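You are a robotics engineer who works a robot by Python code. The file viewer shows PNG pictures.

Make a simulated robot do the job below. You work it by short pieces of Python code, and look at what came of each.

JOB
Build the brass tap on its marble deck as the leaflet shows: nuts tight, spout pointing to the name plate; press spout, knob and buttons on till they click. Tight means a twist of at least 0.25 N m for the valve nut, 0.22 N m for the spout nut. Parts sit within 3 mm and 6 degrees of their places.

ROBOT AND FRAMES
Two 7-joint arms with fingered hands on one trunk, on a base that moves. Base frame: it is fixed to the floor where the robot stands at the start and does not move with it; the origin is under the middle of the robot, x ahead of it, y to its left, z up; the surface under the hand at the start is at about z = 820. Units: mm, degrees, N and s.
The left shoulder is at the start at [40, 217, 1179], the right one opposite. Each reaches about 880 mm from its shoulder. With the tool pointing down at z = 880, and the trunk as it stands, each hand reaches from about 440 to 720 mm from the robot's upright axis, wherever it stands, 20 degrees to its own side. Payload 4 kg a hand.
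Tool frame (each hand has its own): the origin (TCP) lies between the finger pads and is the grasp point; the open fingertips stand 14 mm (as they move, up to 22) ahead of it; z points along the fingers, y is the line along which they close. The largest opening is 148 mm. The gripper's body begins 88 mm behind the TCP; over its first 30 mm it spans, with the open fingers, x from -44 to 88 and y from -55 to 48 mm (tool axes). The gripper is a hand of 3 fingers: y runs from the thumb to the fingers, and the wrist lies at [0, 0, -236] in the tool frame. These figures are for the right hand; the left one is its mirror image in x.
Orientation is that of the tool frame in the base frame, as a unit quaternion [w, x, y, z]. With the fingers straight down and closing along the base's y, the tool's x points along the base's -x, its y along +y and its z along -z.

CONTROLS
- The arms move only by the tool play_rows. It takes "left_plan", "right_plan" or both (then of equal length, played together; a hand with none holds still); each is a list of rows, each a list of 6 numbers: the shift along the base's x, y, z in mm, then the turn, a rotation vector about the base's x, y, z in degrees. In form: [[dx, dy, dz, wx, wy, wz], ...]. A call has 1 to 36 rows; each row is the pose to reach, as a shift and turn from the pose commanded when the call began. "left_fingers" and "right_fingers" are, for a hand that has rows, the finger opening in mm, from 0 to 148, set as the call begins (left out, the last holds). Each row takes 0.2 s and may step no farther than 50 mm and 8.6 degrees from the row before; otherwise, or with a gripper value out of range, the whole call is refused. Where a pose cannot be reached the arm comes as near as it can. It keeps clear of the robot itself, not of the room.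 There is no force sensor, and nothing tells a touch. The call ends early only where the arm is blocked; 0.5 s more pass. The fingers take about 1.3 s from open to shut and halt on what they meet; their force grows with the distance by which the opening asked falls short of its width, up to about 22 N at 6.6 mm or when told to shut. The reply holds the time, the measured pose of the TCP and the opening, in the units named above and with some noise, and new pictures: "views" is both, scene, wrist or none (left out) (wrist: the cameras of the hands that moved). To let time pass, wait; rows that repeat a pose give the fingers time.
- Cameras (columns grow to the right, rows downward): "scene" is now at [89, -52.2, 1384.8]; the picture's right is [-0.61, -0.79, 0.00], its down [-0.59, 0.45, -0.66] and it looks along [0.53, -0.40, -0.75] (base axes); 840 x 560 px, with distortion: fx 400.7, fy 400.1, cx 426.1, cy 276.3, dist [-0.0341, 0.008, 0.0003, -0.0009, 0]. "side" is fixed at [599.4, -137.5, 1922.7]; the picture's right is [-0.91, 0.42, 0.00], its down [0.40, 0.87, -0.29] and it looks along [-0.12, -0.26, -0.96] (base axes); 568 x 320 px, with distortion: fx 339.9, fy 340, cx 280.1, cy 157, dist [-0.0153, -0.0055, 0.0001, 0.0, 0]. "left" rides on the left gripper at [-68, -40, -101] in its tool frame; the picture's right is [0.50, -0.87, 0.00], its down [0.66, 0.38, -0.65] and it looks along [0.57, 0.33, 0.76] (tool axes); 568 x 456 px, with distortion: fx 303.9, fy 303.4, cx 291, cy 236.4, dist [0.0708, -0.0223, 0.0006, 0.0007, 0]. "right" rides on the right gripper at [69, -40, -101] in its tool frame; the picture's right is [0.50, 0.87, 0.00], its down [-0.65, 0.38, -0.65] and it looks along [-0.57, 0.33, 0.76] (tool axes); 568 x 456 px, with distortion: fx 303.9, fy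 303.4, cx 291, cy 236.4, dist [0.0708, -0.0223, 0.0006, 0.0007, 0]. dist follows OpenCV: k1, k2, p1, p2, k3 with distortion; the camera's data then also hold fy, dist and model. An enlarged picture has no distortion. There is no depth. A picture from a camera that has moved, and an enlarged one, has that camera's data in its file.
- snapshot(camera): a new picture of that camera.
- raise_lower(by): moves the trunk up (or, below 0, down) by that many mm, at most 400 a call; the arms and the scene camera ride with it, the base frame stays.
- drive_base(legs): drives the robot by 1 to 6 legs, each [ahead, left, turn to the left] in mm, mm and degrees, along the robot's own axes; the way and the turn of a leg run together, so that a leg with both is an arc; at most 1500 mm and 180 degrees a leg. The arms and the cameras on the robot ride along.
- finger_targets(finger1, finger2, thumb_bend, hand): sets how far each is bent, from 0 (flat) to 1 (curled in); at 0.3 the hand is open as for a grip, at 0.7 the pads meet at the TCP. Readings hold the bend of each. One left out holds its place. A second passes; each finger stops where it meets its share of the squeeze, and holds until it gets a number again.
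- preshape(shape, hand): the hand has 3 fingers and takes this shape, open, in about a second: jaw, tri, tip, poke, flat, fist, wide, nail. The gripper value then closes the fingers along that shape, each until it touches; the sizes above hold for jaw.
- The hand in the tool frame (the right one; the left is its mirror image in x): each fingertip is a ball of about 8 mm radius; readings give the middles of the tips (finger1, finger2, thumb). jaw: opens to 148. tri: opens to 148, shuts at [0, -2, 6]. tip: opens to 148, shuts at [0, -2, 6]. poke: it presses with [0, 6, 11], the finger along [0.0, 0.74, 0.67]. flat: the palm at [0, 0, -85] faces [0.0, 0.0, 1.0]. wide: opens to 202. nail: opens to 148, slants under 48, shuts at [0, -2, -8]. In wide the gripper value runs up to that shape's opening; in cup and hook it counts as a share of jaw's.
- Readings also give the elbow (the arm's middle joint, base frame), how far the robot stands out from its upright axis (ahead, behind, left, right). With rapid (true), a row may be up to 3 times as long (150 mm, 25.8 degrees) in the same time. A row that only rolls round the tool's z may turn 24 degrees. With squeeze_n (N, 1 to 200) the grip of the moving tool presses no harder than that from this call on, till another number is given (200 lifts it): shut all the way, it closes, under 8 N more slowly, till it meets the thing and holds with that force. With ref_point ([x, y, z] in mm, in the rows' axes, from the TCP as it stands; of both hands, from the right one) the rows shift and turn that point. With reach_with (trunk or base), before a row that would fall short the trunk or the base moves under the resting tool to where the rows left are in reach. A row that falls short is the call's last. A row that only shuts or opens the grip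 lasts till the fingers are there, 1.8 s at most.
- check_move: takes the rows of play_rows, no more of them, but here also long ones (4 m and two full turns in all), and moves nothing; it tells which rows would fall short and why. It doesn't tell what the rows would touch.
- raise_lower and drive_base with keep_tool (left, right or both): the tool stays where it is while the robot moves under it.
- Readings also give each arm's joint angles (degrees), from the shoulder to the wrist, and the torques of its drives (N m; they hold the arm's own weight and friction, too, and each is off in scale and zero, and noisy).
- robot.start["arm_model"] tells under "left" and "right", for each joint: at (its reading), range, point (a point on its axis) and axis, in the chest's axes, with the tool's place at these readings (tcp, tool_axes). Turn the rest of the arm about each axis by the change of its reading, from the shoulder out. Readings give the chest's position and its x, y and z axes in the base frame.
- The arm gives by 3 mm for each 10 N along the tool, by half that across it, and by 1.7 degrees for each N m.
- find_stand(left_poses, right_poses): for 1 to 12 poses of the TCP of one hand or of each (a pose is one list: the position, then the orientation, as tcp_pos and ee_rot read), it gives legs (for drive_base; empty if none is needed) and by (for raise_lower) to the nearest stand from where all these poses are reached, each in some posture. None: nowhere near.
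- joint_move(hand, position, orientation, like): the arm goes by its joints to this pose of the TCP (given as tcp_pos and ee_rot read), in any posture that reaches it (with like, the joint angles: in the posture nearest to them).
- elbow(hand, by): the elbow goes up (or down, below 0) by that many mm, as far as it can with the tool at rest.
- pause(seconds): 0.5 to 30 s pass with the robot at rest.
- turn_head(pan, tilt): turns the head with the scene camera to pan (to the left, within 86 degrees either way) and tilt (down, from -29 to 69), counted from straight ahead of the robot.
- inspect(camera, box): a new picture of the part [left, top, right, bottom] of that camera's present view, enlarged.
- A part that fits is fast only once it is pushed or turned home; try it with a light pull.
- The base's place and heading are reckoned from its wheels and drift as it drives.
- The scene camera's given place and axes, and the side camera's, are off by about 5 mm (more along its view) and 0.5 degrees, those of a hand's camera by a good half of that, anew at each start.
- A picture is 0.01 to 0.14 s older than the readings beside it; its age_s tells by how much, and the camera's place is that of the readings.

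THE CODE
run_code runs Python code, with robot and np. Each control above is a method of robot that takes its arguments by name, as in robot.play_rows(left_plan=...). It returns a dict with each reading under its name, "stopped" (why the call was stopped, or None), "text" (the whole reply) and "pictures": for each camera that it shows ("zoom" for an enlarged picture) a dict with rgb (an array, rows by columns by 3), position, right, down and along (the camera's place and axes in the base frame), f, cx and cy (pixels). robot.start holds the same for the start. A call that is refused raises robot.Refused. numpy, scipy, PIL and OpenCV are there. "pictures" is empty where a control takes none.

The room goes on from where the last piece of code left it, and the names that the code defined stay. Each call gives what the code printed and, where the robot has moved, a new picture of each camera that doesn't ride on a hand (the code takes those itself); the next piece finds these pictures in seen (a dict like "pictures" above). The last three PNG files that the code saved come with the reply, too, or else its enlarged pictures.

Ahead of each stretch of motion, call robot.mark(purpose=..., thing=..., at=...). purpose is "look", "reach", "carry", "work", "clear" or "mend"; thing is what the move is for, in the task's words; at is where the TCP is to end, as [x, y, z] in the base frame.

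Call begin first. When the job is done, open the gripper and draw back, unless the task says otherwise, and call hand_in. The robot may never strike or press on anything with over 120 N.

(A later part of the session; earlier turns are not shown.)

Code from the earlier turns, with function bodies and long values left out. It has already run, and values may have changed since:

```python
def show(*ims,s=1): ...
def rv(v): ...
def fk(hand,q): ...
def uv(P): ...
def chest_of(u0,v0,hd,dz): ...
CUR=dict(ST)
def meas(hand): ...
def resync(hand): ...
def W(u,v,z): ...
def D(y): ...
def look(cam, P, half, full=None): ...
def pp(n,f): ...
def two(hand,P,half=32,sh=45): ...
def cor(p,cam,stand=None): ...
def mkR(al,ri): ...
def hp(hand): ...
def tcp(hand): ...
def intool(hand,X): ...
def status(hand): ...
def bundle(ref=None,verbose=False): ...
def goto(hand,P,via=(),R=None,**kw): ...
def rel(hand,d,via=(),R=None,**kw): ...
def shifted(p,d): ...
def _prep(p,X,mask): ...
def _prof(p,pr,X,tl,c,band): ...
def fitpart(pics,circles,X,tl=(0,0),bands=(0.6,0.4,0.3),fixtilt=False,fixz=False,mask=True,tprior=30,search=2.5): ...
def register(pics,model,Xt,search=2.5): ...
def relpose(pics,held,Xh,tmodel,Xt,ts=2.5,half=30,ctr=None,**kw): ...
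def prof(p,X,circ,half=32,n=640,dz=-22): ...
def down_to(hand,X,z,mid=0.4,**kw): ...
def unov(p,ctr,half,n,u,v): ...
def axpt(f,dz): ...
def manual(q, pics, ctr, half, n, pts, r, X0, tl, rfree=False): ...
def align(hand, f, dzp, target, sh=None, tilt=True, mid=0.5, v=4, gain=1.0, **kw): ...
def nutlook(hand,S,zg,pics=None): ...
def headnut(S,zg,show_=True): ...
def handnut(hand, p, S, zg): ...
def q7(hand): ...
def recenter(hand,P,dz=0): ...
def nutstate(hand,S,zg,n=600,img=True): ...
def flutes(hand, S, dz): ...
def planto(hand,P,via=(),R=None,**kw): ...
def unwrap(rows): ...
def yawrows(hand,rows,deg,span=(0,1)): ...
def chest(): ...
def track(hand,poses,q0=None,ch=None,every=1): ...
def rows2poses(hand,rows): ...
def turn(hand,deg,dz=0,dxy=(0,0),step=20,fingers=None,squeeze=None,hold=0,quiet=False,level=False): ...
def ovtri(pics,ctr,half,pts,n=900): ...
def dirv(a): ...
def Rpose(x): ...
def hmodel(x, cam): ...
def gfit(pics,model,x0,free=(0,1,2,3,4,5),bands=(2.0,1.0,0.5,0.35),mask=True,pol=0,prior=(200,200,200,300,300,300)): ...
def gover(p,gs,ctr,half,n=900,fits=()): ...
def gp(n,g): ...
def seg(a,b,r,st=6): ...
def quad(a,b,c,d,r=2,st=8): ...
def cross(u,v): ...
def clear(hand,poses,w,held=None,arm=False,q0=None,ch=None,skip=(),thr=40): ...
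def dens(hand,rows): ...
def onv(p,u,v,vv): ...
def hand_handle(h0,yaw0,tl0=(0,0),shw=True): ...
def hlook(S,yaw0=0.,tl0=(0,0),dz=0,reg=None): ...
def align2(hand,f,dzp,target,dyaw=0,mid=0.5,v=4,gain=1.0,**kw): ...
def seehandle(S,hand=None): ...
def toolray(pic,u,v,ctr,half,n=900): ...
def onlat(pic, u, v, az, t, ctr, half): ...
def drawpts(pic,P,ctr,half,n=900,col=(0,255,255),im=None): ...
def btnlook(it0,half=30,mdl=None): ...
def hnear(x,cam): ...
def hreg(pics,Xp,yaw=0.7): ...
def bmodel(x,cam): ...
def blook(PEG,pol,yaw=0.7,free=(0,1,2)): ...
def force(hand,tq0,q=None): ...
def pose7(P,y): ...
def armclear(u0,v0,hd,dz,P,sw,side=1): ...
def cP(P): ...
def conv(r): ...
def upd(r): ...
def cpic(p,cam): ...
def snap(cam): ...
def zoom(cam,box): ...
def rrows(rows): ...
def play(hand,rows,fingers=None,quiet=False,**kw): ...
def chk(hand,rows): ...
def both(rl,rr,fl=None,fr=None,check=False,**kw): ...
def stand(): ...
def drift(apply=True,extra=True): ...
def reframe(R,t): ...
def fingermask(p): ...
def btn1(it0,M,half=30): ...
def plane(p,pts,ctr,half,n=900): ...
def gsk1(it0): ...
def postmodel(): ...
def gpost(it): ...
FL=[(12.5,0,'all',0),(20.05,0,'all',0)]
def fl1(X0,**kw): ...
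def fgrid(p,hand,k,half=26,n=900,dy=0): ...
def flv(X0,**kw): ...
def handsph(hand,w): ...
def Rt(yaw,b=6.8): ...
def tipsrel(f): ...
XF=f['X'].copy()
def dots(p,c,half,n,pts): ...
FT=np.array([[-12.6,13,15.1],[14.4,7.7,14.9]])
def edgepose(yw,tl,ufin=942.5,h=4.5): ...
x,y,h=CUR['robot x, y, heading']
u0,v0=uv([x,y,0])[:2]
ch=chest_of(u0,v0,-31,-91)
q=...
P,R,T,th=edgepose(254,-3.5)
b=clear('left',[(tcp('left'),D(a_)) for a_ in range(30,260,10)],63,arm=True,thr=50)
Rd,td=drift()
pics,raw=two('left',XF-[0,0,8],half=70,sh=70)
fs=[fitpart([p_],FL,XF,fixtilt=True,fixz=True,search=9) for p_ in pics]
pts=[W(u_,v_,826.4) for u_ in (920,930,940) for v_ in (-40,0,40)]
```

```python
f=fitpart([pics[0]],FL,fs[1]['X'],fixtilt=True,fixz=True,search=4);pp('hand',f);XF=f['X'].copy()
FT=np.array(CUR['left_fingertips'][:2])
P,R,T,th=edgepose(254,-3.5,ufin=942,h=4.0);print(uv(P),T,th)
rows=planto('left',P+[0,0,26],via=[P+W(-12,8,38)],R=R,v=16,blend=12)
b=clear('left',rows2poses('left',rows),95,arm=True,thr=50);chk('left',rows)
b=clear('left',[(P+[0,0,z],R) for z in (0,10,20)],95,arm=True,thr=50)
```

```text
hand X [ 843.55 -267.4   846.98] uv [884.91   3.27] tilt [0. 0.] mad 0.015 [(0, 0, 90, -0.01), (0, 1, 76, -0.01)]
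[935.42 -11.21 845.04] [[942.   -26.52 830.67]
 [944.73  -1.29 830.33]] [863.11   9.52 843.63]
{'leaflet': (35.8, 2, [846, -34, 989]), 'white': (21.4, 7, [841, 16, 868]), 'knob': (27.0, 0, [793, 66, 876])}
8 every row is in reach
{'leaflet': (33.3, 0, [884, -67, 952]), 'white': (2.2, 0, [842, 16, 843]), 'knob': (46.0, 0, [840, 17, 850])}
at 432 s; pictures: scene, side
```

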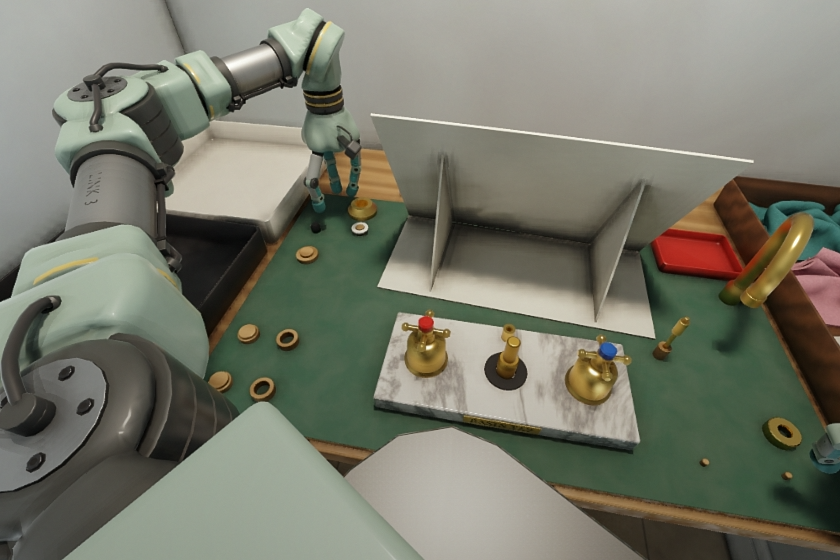

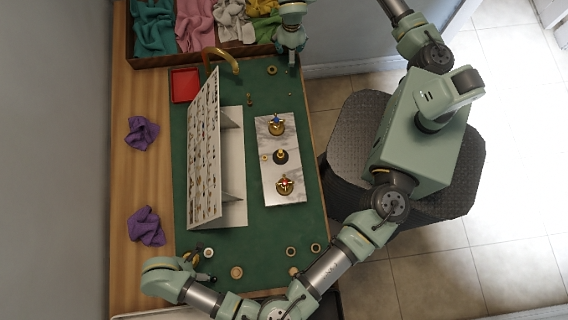

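```python
upd(robot.finger_targets(thumb_bend=0.27,hand='left'));print(CUR['left_fingertips'])
play('left',planto('left',P+[0,0,20],via=[P+W(-6,6,38)],R=R,v=16,blend=12))
def edgev():
    Pt,Rr=hp('left');T=np.array(CUR['left_fingertips'])@Rr.T+Pt;print('tips uv',[uv(t).round(1).tolist() for t in T])
    c=W(915,0,835);a=cor(look('left',c,80),'left');b=cor(look('scene',c,80),'scene')
    pts=[W(u_,v_,826.4) for u_ in (930,) for v_ in range(-60,61,10)]+list(T)
    show(np.hstack([dots(p_,c,75,900,pts) for p_ in (a,b)]))
it,f,a=fl1(XF,fixtilt=True,search=4);tipsrel(f);edgev()
```

```text
[[-12.9, 11.4, 13.7], [12.1, 7.1, 14.3], [-0.3, -90.5, 2.7]]
t=436.3 left p=[ 888.09 -297.74  865.22] lag=[ 0.45 -1.89  0.89] yaw'=-106.2 tilt=[-2.7   1.77] w=89.1 q=[  94.   55.  -96.   49. -123.  113.  152.] elbow_uv=[ 681.   79. 1104.]
   tips=[[-12.9, 11.4, 13.7], [12.1, 7.1, 14.3], [-0.1, -91.0, 2.7]] tq=[16.33, -1.18, 5.21, 0.26, -0.01, -0.28, 0.1]
hand X [ 843.7  -267.52  847.12] uv [885.09   3.2 ] tilt [0. 0.] mad 0.032 [(0, 0, 90, 0.03), (0, 1, 88, -0.01), (0, 2, 40, -0.09)]
intool [  0.27 -52.59  21.09]
tip R [65.6 61.1 37.3] az [-28.  -5. 164.] height over foot bottom [23.8 23.4 40.5]
tips uv [[943.2, -27.4, 850.9], [946.0, -2.1, 850.5], [849.2, 13.3, 867.6]]
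at 436 s; pictures: scene, side, p0237.png
```

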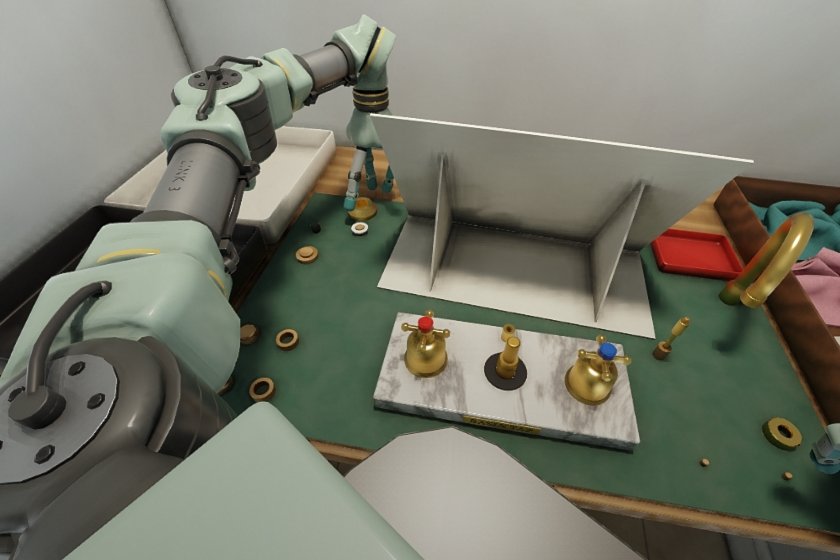

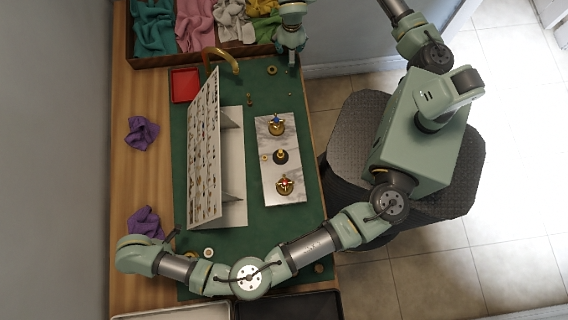

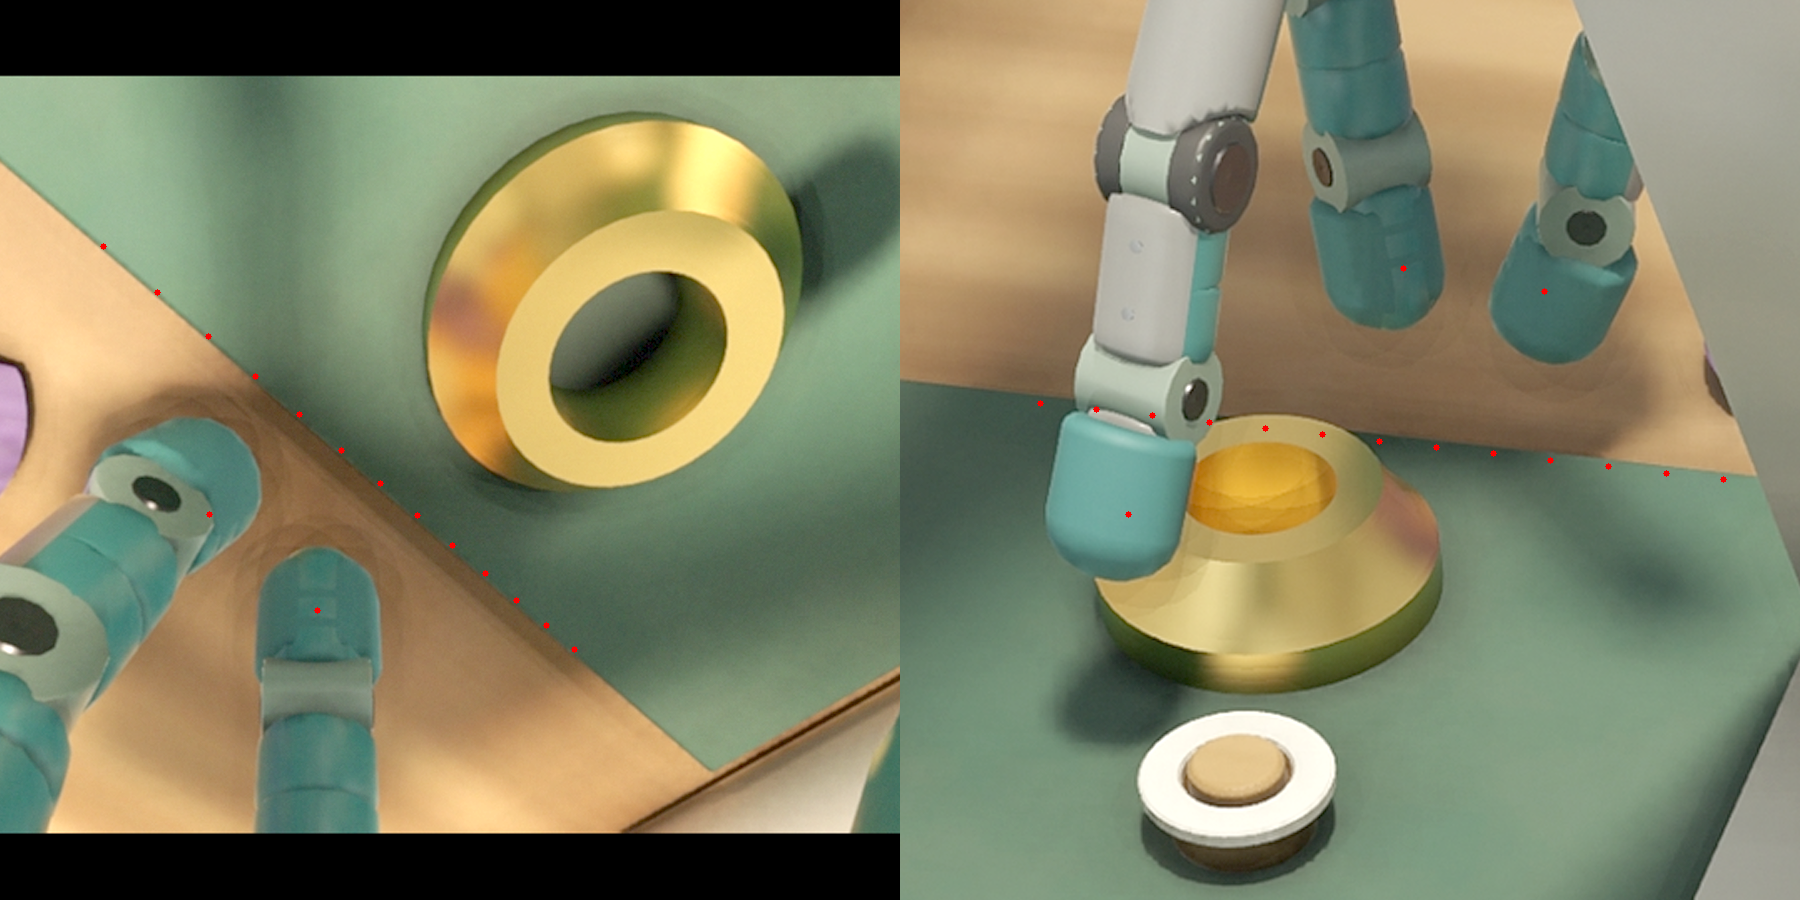

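```python
tq0=np.array(CUR['left_joint torques']);s=W(-1.8,0.5,0)
play('left',[[s[0]*k,s[1]*k,-z,0,0,0] for k,z in ((0.5,3),(1,8),(1,13),(1,17),(1,19.3))])
print('F',force('left',tq0))
it,f,a=fl1(f['X'],fixtilt=True);tipsrel(f)
upd(robot.finger_targets(thumb_bend=0.52,hand='left'));status('left');print(CUR['left_bend'],'F',force('left',tq0))
Pt,Rr=hp('left');th_y=CUR['left_fingertips'][2][1];X0=Pt+Rr@np.array([-1.5,th_y+30,0]);X0[2]=847
it,f=flv(X0,search=5);tipsrel(f)
```

```text
t=437.6 left p=[ 886.19 -296.32  846.81] lag=[-0.59 -2.02  1.89] yaw'=-106.1 tilt=[-2.77  1.87] w=89.1 q=[  92.   55.  -95.   50. -122.  111.  153.] elbow_uv=[ 678.   79. 1090.]
   tips=[[-12.9, 11.4, 13.7], [12.1, 7.1, 14.3], [-0.1, -91.0, 2.7]] tq=[16.32, -0.23, 5.19, 0.19, 0.02, -0.28, 0.09]
F [ 0.13 -0.07 -0.01]
hand X [ 843.43 -266.93  848.15] uv [884.65   3.68] tilt [0. 0.] mad 0.034 [(0, 0, 90, 0.03), (0, 1, 84, 0.03), (0, 2, 39, -0.09)]
intool [  0.57 -51.88   1.69]
tip R [63.9 59.3 39.1] az [-28.  -5. 165.] height over foot bottom [ 4.3  4.  21.3]
t=439.0 left p=[ 886.57 -296.32  846.52] lag=[-0.19 -2.02  1.59] yaw'=-106.1 tilt=[-2.85  1.9 ] w=55.4 q=[  92.   55.  -95.   50. -122.  111.  153.] elbow_uv=[ 677.   78. 1092.]
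   tips=[[-12.9, 11.4, 13.7], [12.8, 9.8, 15.4], [0.0, -56.9, 9.0]] tq=[16.3, 0.0, 4.97, -0.24, 0.01, -0.11, 0.08]
[0.61, 0.6, 0.37] F [ 0.87 -0.88 -0.31]
hand X [ 867.1  -280.31  847.86] uv [911.28  -1.82] tilt [ 0.08 -0.25] mad 0.037 [(0, 0, 90, 0.03), (0, 1, 84, -0.0), (0, 2, 36, -0.04)]
intool [  2.43 -25.12   0.17]
tip R [38.8 35.5 32.3] az [-39.   1. 168.] height over foot bottom [ 4.3  2.7 13.1]
at 439 s; pictures: scene, side, p0238.png
```

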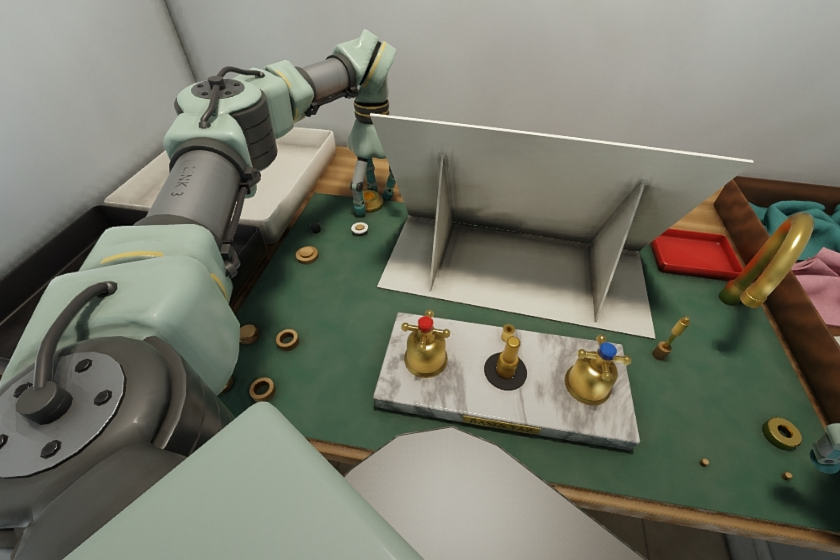

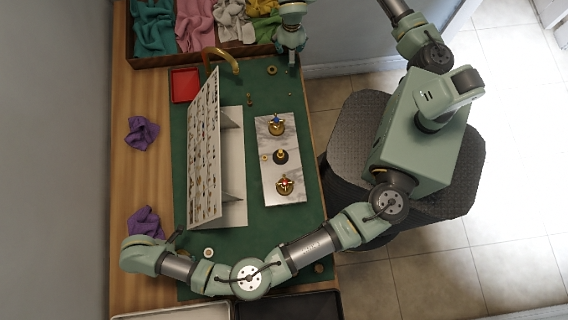

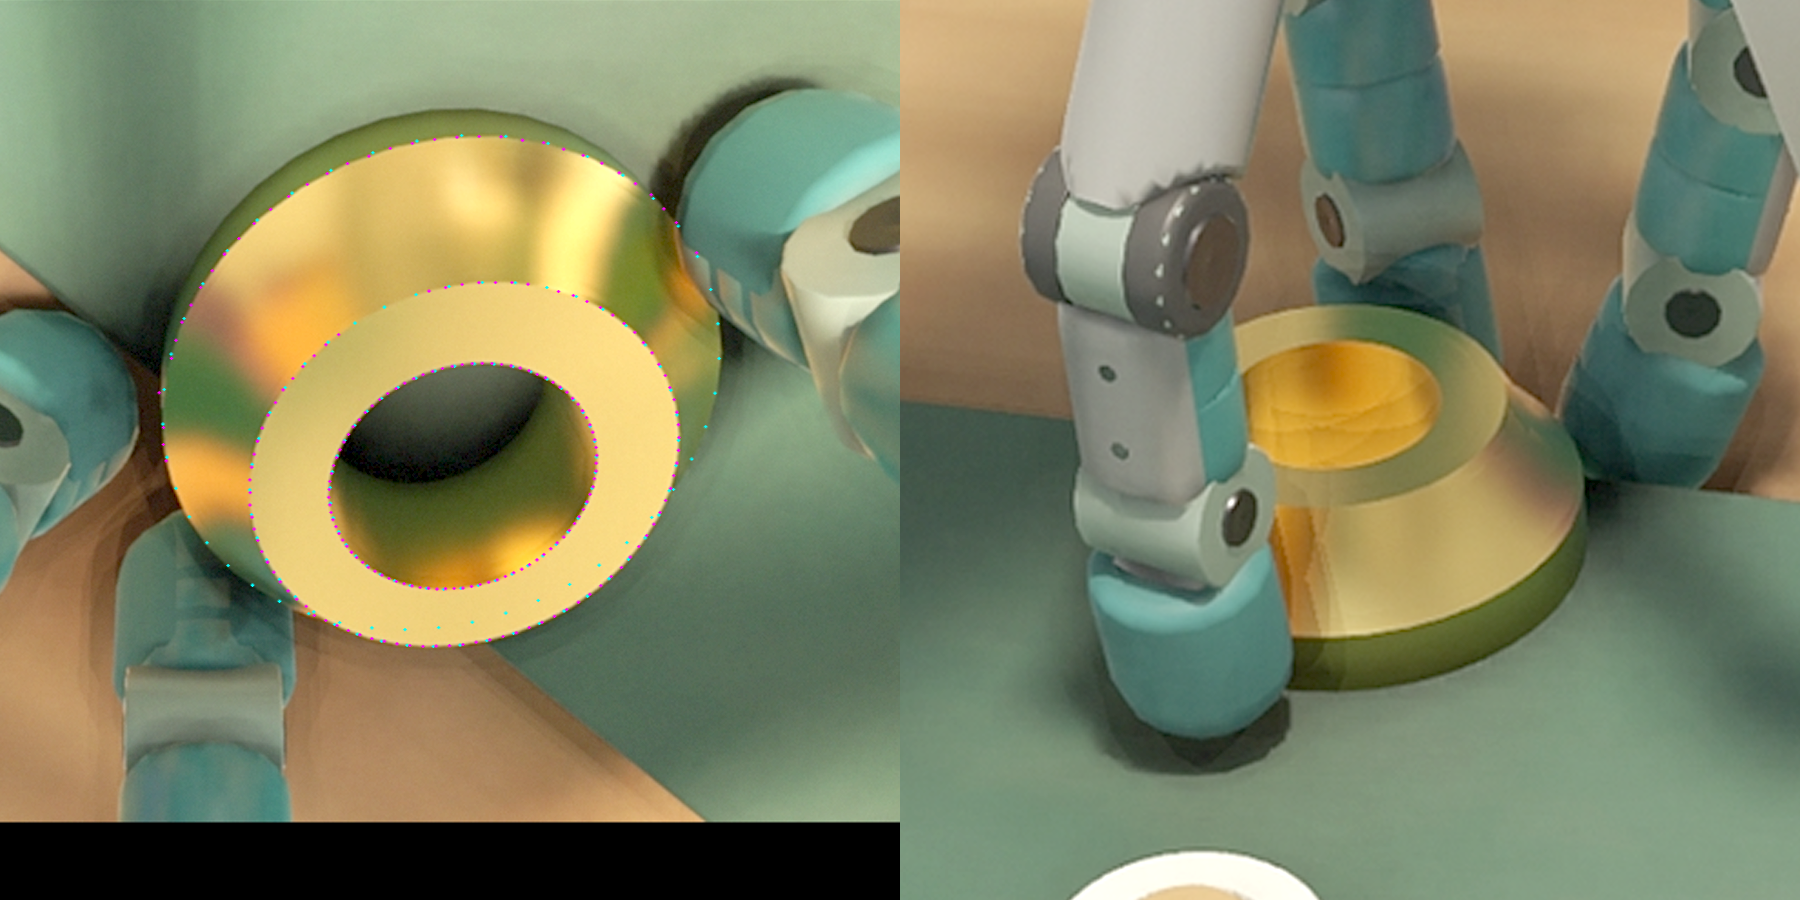

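```python
upd(robot.finger_targets(thumb_bend=0.56,hand='left'));status('left');print(CUR['left_bend'],'F',force('left',tq0))
Pt,Rr=hp('left');th_y=CUR['left_fingertips'][2][1];X0=Pt+Rr@np.array([0,th_y+31,0]);X0[2]=847.5
it,f=flv(X0,search=5);tipsrel(f)
```

```text
t=440.2 left p=[ 886.43 -295.92  847.73] lag=[-0.69 -2.72  2.39] yaw'=-106.0 tilt=[-2.84  1.88] w=46.8 q=[  92.   55.  -95.   50. -122.  111.  153.] elbow_uv=[ 677.   78. 1092.]
   tips=[[-14.1, 13.8, 13.4], [15.3, 17.1, 16.3], [0.0, -45.6, 9.6]] tq=[16.0, -1.36, 4.29, -0.1, 0.01, -0.37, -0.01]
[0.61, 0.57, 0.37] F [-0.19  0.19  2.37]
hand X [ 874.44 -283.66  847.43] uv [919.29  -2.77] tilt [ 0.07 -0.13] mad 0.037 [(0, 0, 90, 0.0), (0, 1, 74, 0.0), (0, 2, 30, -0.05)]
intool [  3.52 -16.74   1.3 ]
tip R [34.6 34.9 29.5] az [-47.   4. 171.] height over foot bottom [ 6.1  3.  13.4]
at 440 s; pictures: scene, side, p0239.png
```

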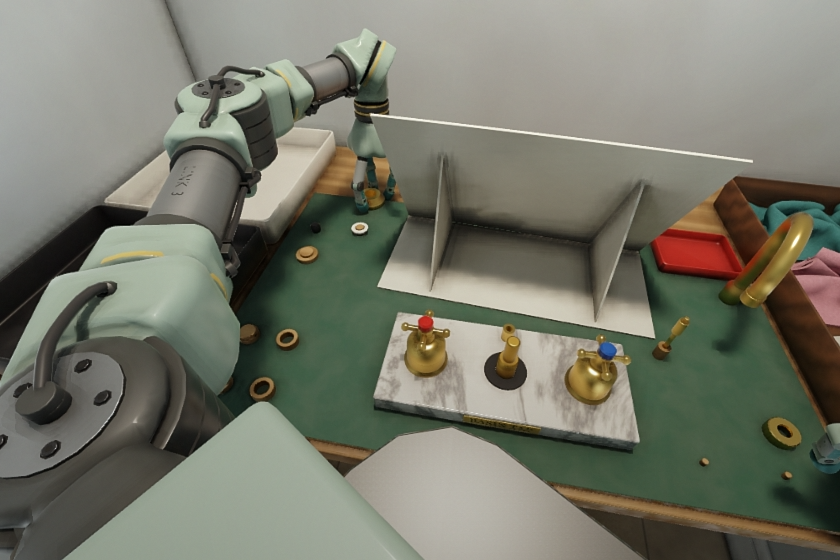

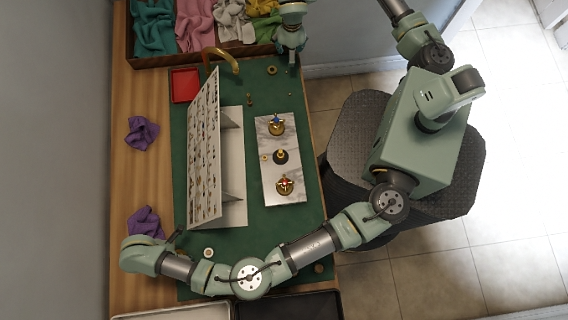

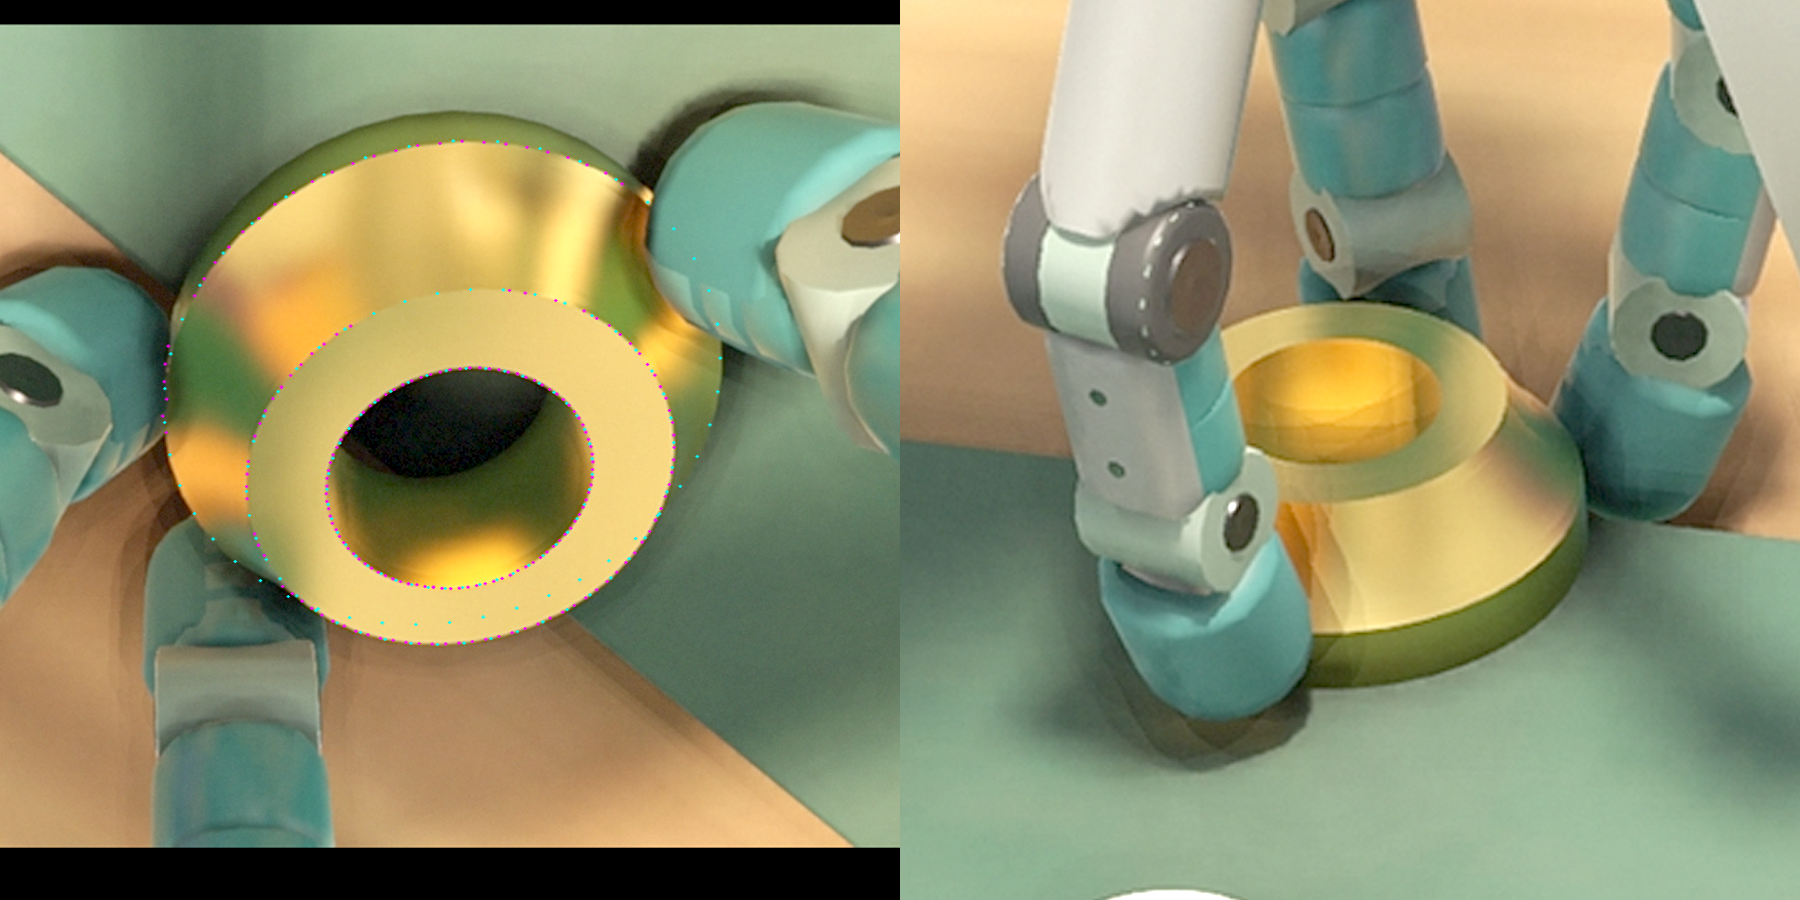

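```python
it0=it.copy();X0=f['X'].copy()
play('left',[[0,0,z,0,0,0] for z in (1.5,3,4.5,6,7.5,9,10.5)])
print('F',force('left',tq0),CUR['left_bend'])
P,R=hp('left');it,f=flv(P+R@it0-[0,0,2],search=4,bands=(2,1.2,0.6,0.4));tipsrel(f)
```

```text
t=442.1 left p=[ 886.65 -296.35  858.36] lag=[-0.39 -1.42  1.69] yaw'=-106.1 tilt=[-2.75  1.77] w=38.2 q=[  93.   55.  -96.   50. -123.  112.  152.] elbow_uv=[ 679.   76. 1100.]
   tips=[[-12.3, 12.1, 14.0], [15.4, 16.2, 15.9], [-0.2, -40.4, 7.8]] tq=[16.2, -1.69, 4.61, -0.08, 0.0, -0.17, 0.03]
F [ 0.52 -0.44  0.88] [0.62, 0.58, 0.37]
hand X [ 875.43 -283.21  847.78] uv [920.1   -2.04] tilt [ 1.56 -0.66] mad 0.024 [(0, 0, 85, 0.02), (0, 1, 71, 0.02), (0, 2, 27, -0.02)]
intool [  4.66 -16.01  11.5 ]
tip R [32.7 33.7 24.6] az [-47.   2. 175.] height over foot bottom [15.9 13.8 25.1]
at 442 s; pictures: scene, side, p0240.png
```

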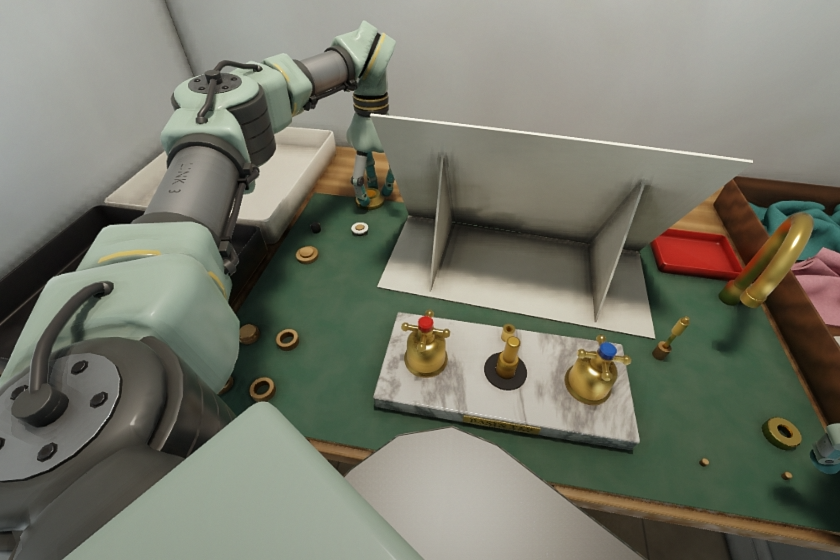

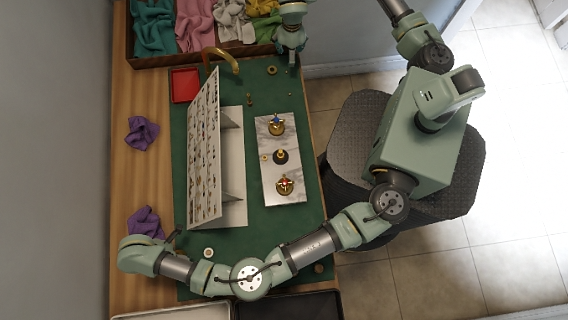

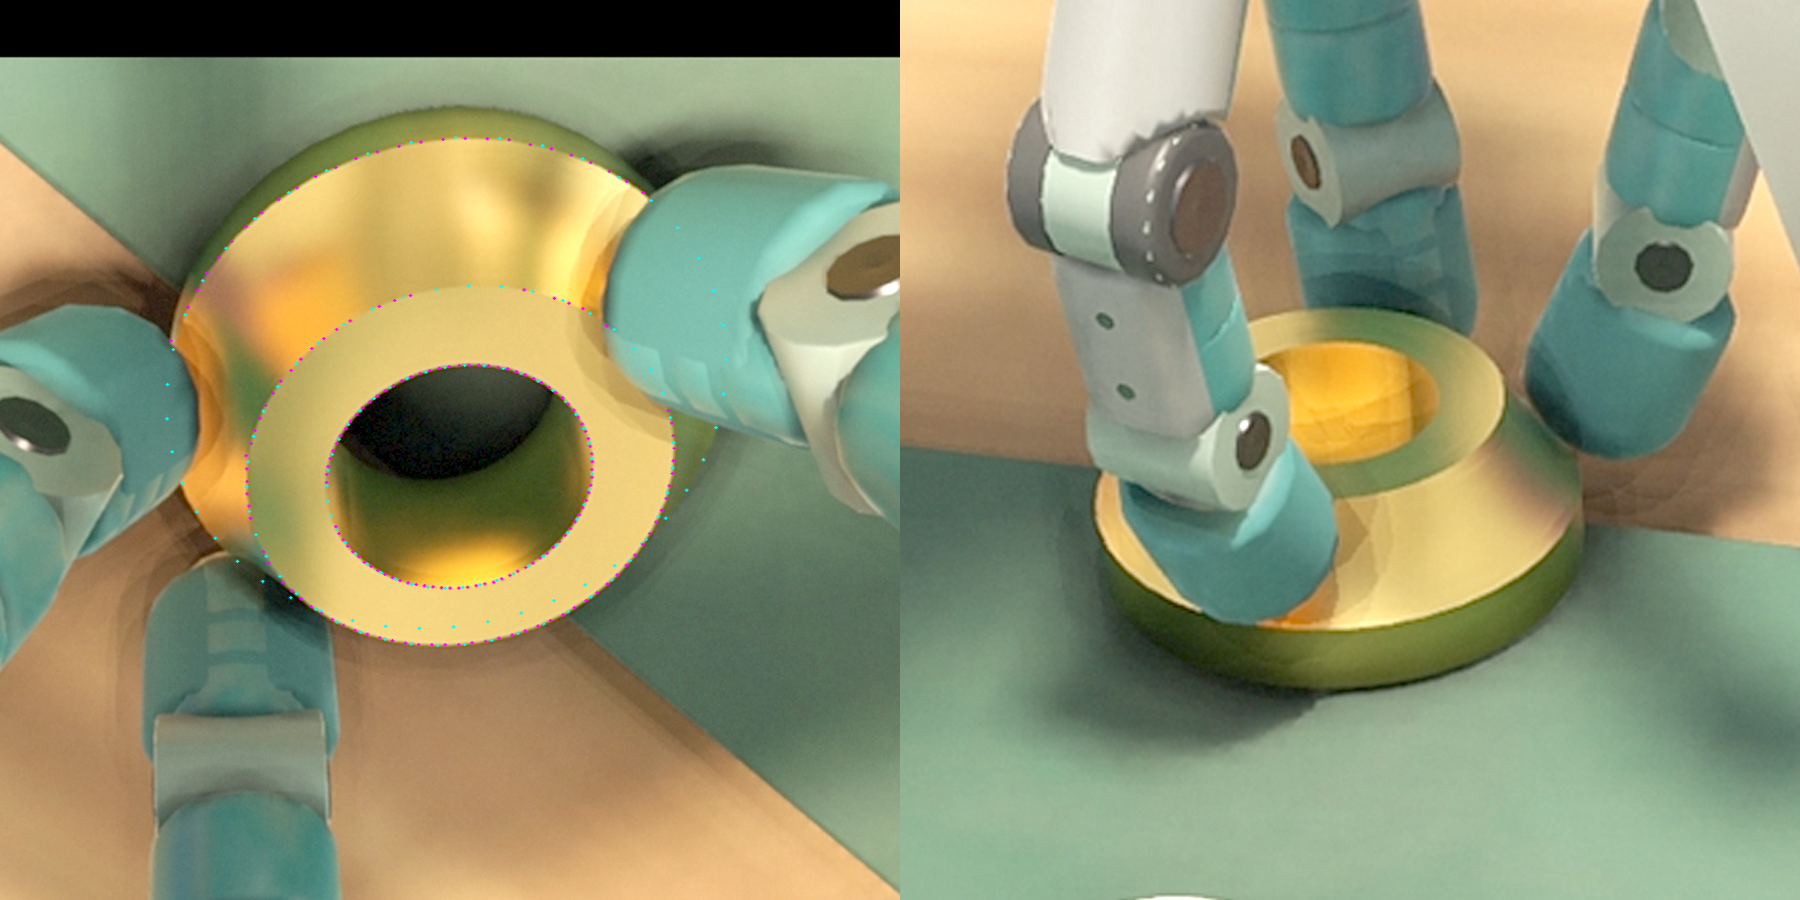

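```python
XF=f['X'].copy()
upd(robot.preshape(shape='jaw',hand='left'));status('left')
it,f=flv(XF,search=5,fixtilt=True);XF=f['X'].copy()
def Rl(yaw,lean,az): return rv(np.radians(lean)*np.cross([0,0,1.],dirv(az)))@D(yaw)   # wrist leans toward azimuth az
Rg=Rl(150,9,0);print(uv(-Rg[:,2]))
T=np.array([[-30.3,17.5,6],[30.3,17.5,6],[0,-35,6.]])@Rg.T;print([uv(t).round(1).tolist() for t in T])
```

```text
t=443.0 left p=[ 886.41 -296.47  856.57] lag=[-0.69 -2.72  0.49] yaw'=-106.0 tilt=[-2.84  1.78] w=138.9 q=[  93.   55.  -96.   50. -123.  112.  152.] elbow_uv=[ 678.   76. 1096.]
   tips=[[-69.4, 40.2, 7.4], [64.1, 37.3, 9.2], [-0.1, -81.0, 6.3]] tq=[17.03, -0.65, 5.08, 0.22, 0.0, -0.22, 0.05]
hand X [ 874.49 -283.15  847.1 ] uv [919.19  -2.26] tilt [0. 0.] mad 0.039 [(0, 0, 90, -0.0), (0, 1, 82, -0.0), (0, 2, 37, -0.04)]
intool [  4.46 -16.73  10.46]
[0.16 0.   0.99]
[[-35.5, -0.0, -0.5], [16.3, -30.3, -8.7], [16.3, 30.3, -8.7]]
at 443 s; pictures: scene, side, p0241.png
```

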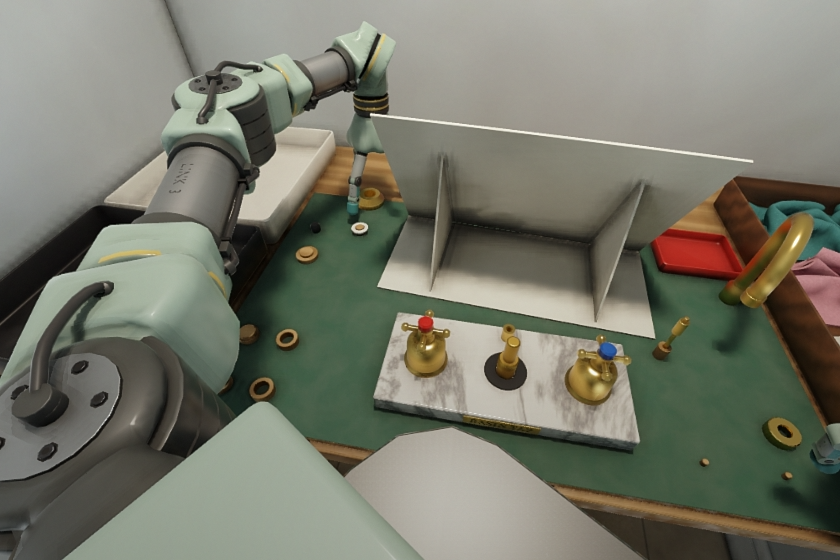

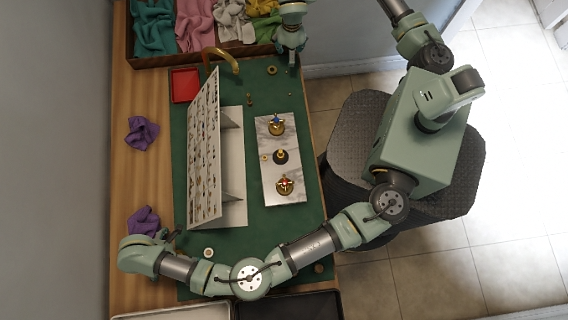

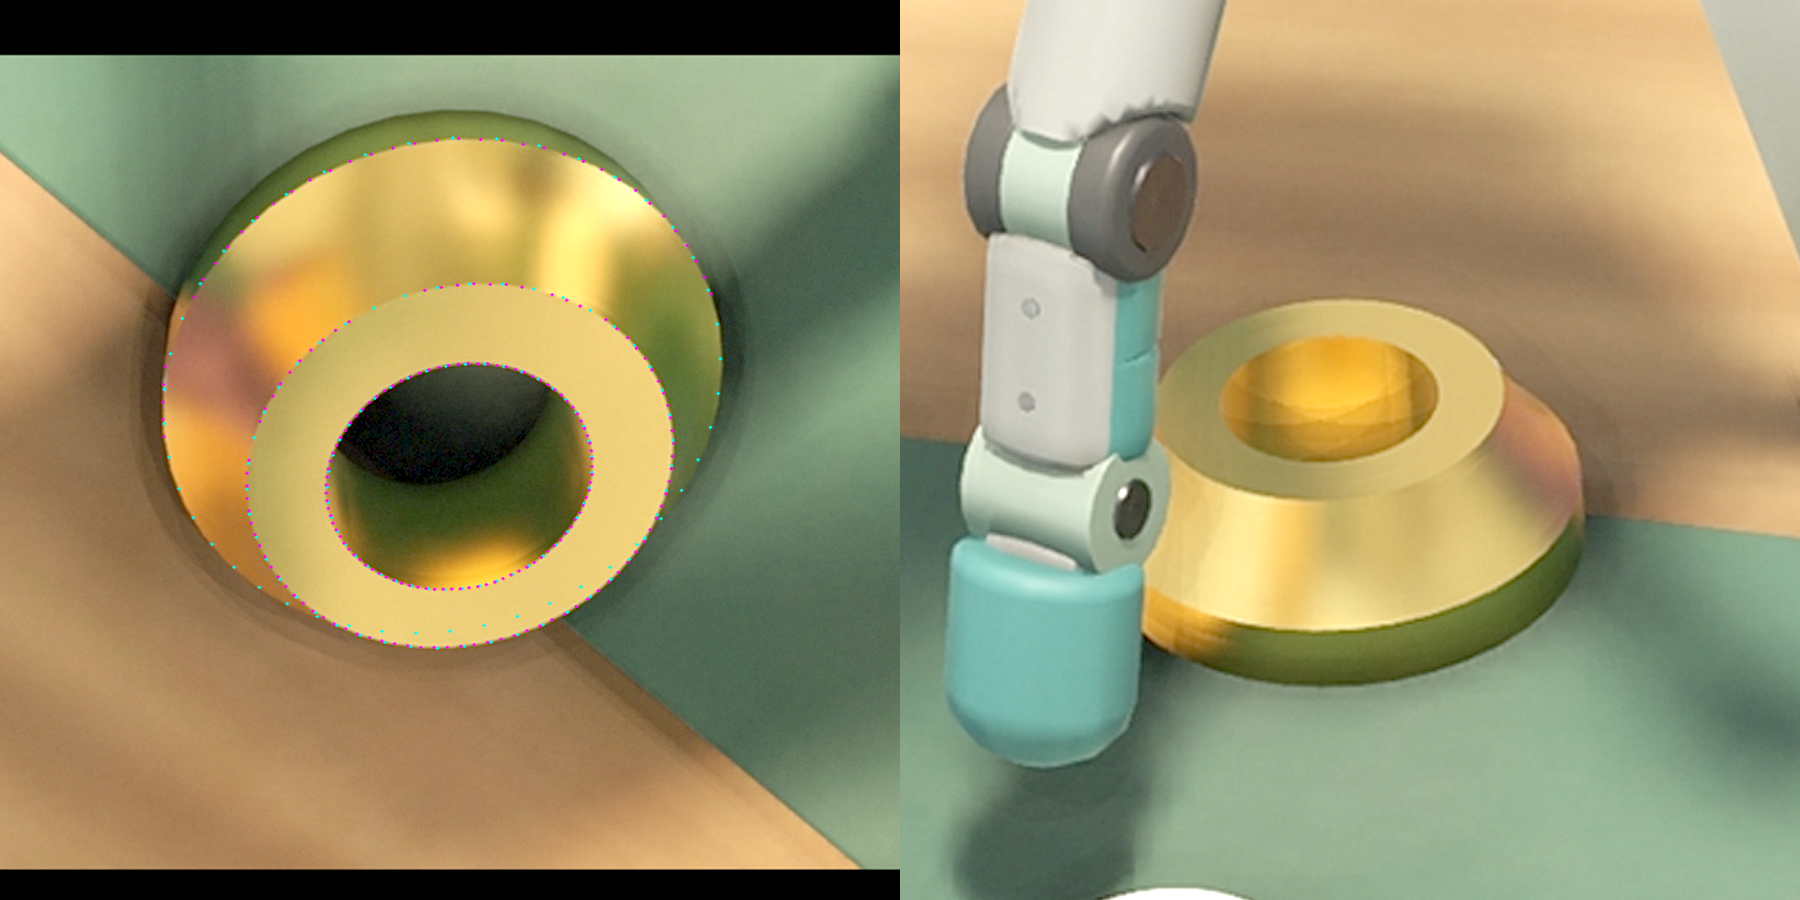

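```python
xf=uv(XF);P=W(925,xf[1],840)
robot.mark(purpose='mend',thing='brass flange',at=[float(x) for x in P])
rows=planto('left',P+[0,0,32],via=[tcp('left')+[0,0,17]],R=Rg,v=10,w=8.3,blend=6,rspan=(0.22,1))
# turn evenly over all rows after the first rise
n=15;top=planto('left',P+[0,0,32],R=Rg)[-1];rows=[[0,0,7,0,0,0],[0,0,14,0,0,0]]+[np.r_[top[:2]*k,14+(top[2]-14)*k,top[3:]*k] for k in np.cumsum(np.r_[0.5,np.ones(12),0.5])/13]
rows+=[np.r_[top[:2],top[2]-z,top[3:]] for z in (5,12,16)]
rows=np.array(rows);b=clear('left',rows2poses('left',rows),90,arm=True,thr=40);r=chk('left',rows)
chk('left',np.r_[rows[::2],[np.r_[top[:2],top[2]-33,top[3:]]]])
```

```text
{'leaflet': (17.4, 8, [885, -65, 887]), 'white': (19.5, 18, [865, -3, 855])}
19 every row is in reach
11 every row is in reach
at 443 s; pictures: scene, side
```

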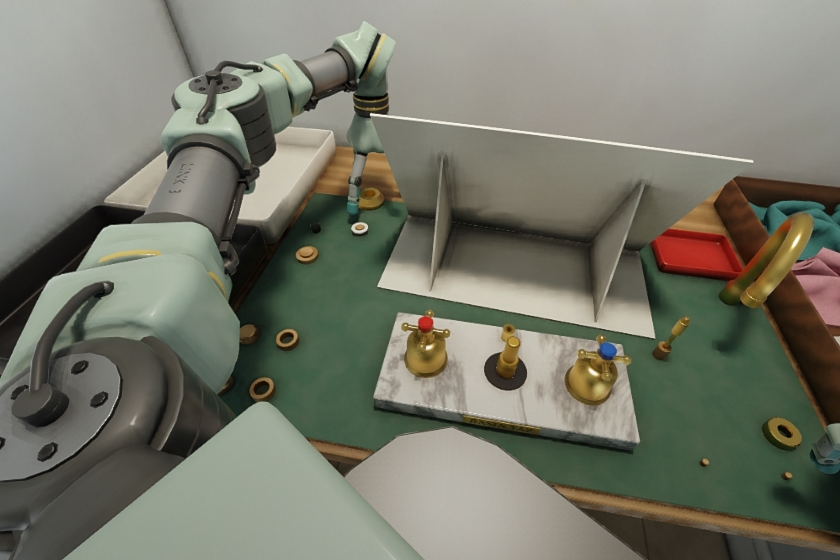

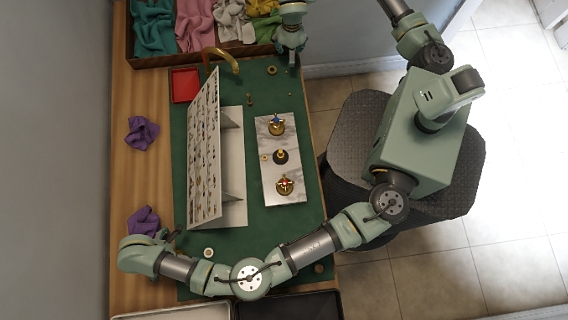

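```python
play('left',rows,74)
it,f,a=fl1(XF,fixtilt=True,search=4);tipsrel(f);XF=f['X'].copy();edgev()
```

```text
t=447.5 left p=[ 880.12 -285.41  856.93] lag=[ 0.46 -2.44  1.52] yaw'=149.4 tilt=[-8.57  2.78] w=73.4 q=[  97.   52. -107.   40. -114.  115.   39.] elbow_uv=[ 685.   55. 1110.]
   tips=[[-39.6, 23.5, 5.3], [39.3, 22.5, 5.5], [0.4, -45.1, 5.3]] tq=[17.18, -2.22, 3.98, -0.99, -0.02, -0.18, 0.08]
hand X [ 873.77 -281.92  847.13] uv [918.12  -1.31] tilt [0. 0.] mad 0.041 [(0, 0, 88, 0.0), (0, 1, 84, -0.04), (0, 2, 39, 0.04)]
intool [-5.43  1.58 10.81]
tip R [39.2 49.7 47.4] az [183. -55.  52.] height over foot bottom [31.8 20.8 21. ]
tips uv [[878.9, -3.0, 858.9], [946.7, -41.9, 847.9], [947.2, 36.1, 848.1]]
at 447 s; pictures: scene, side, p0242.png
```

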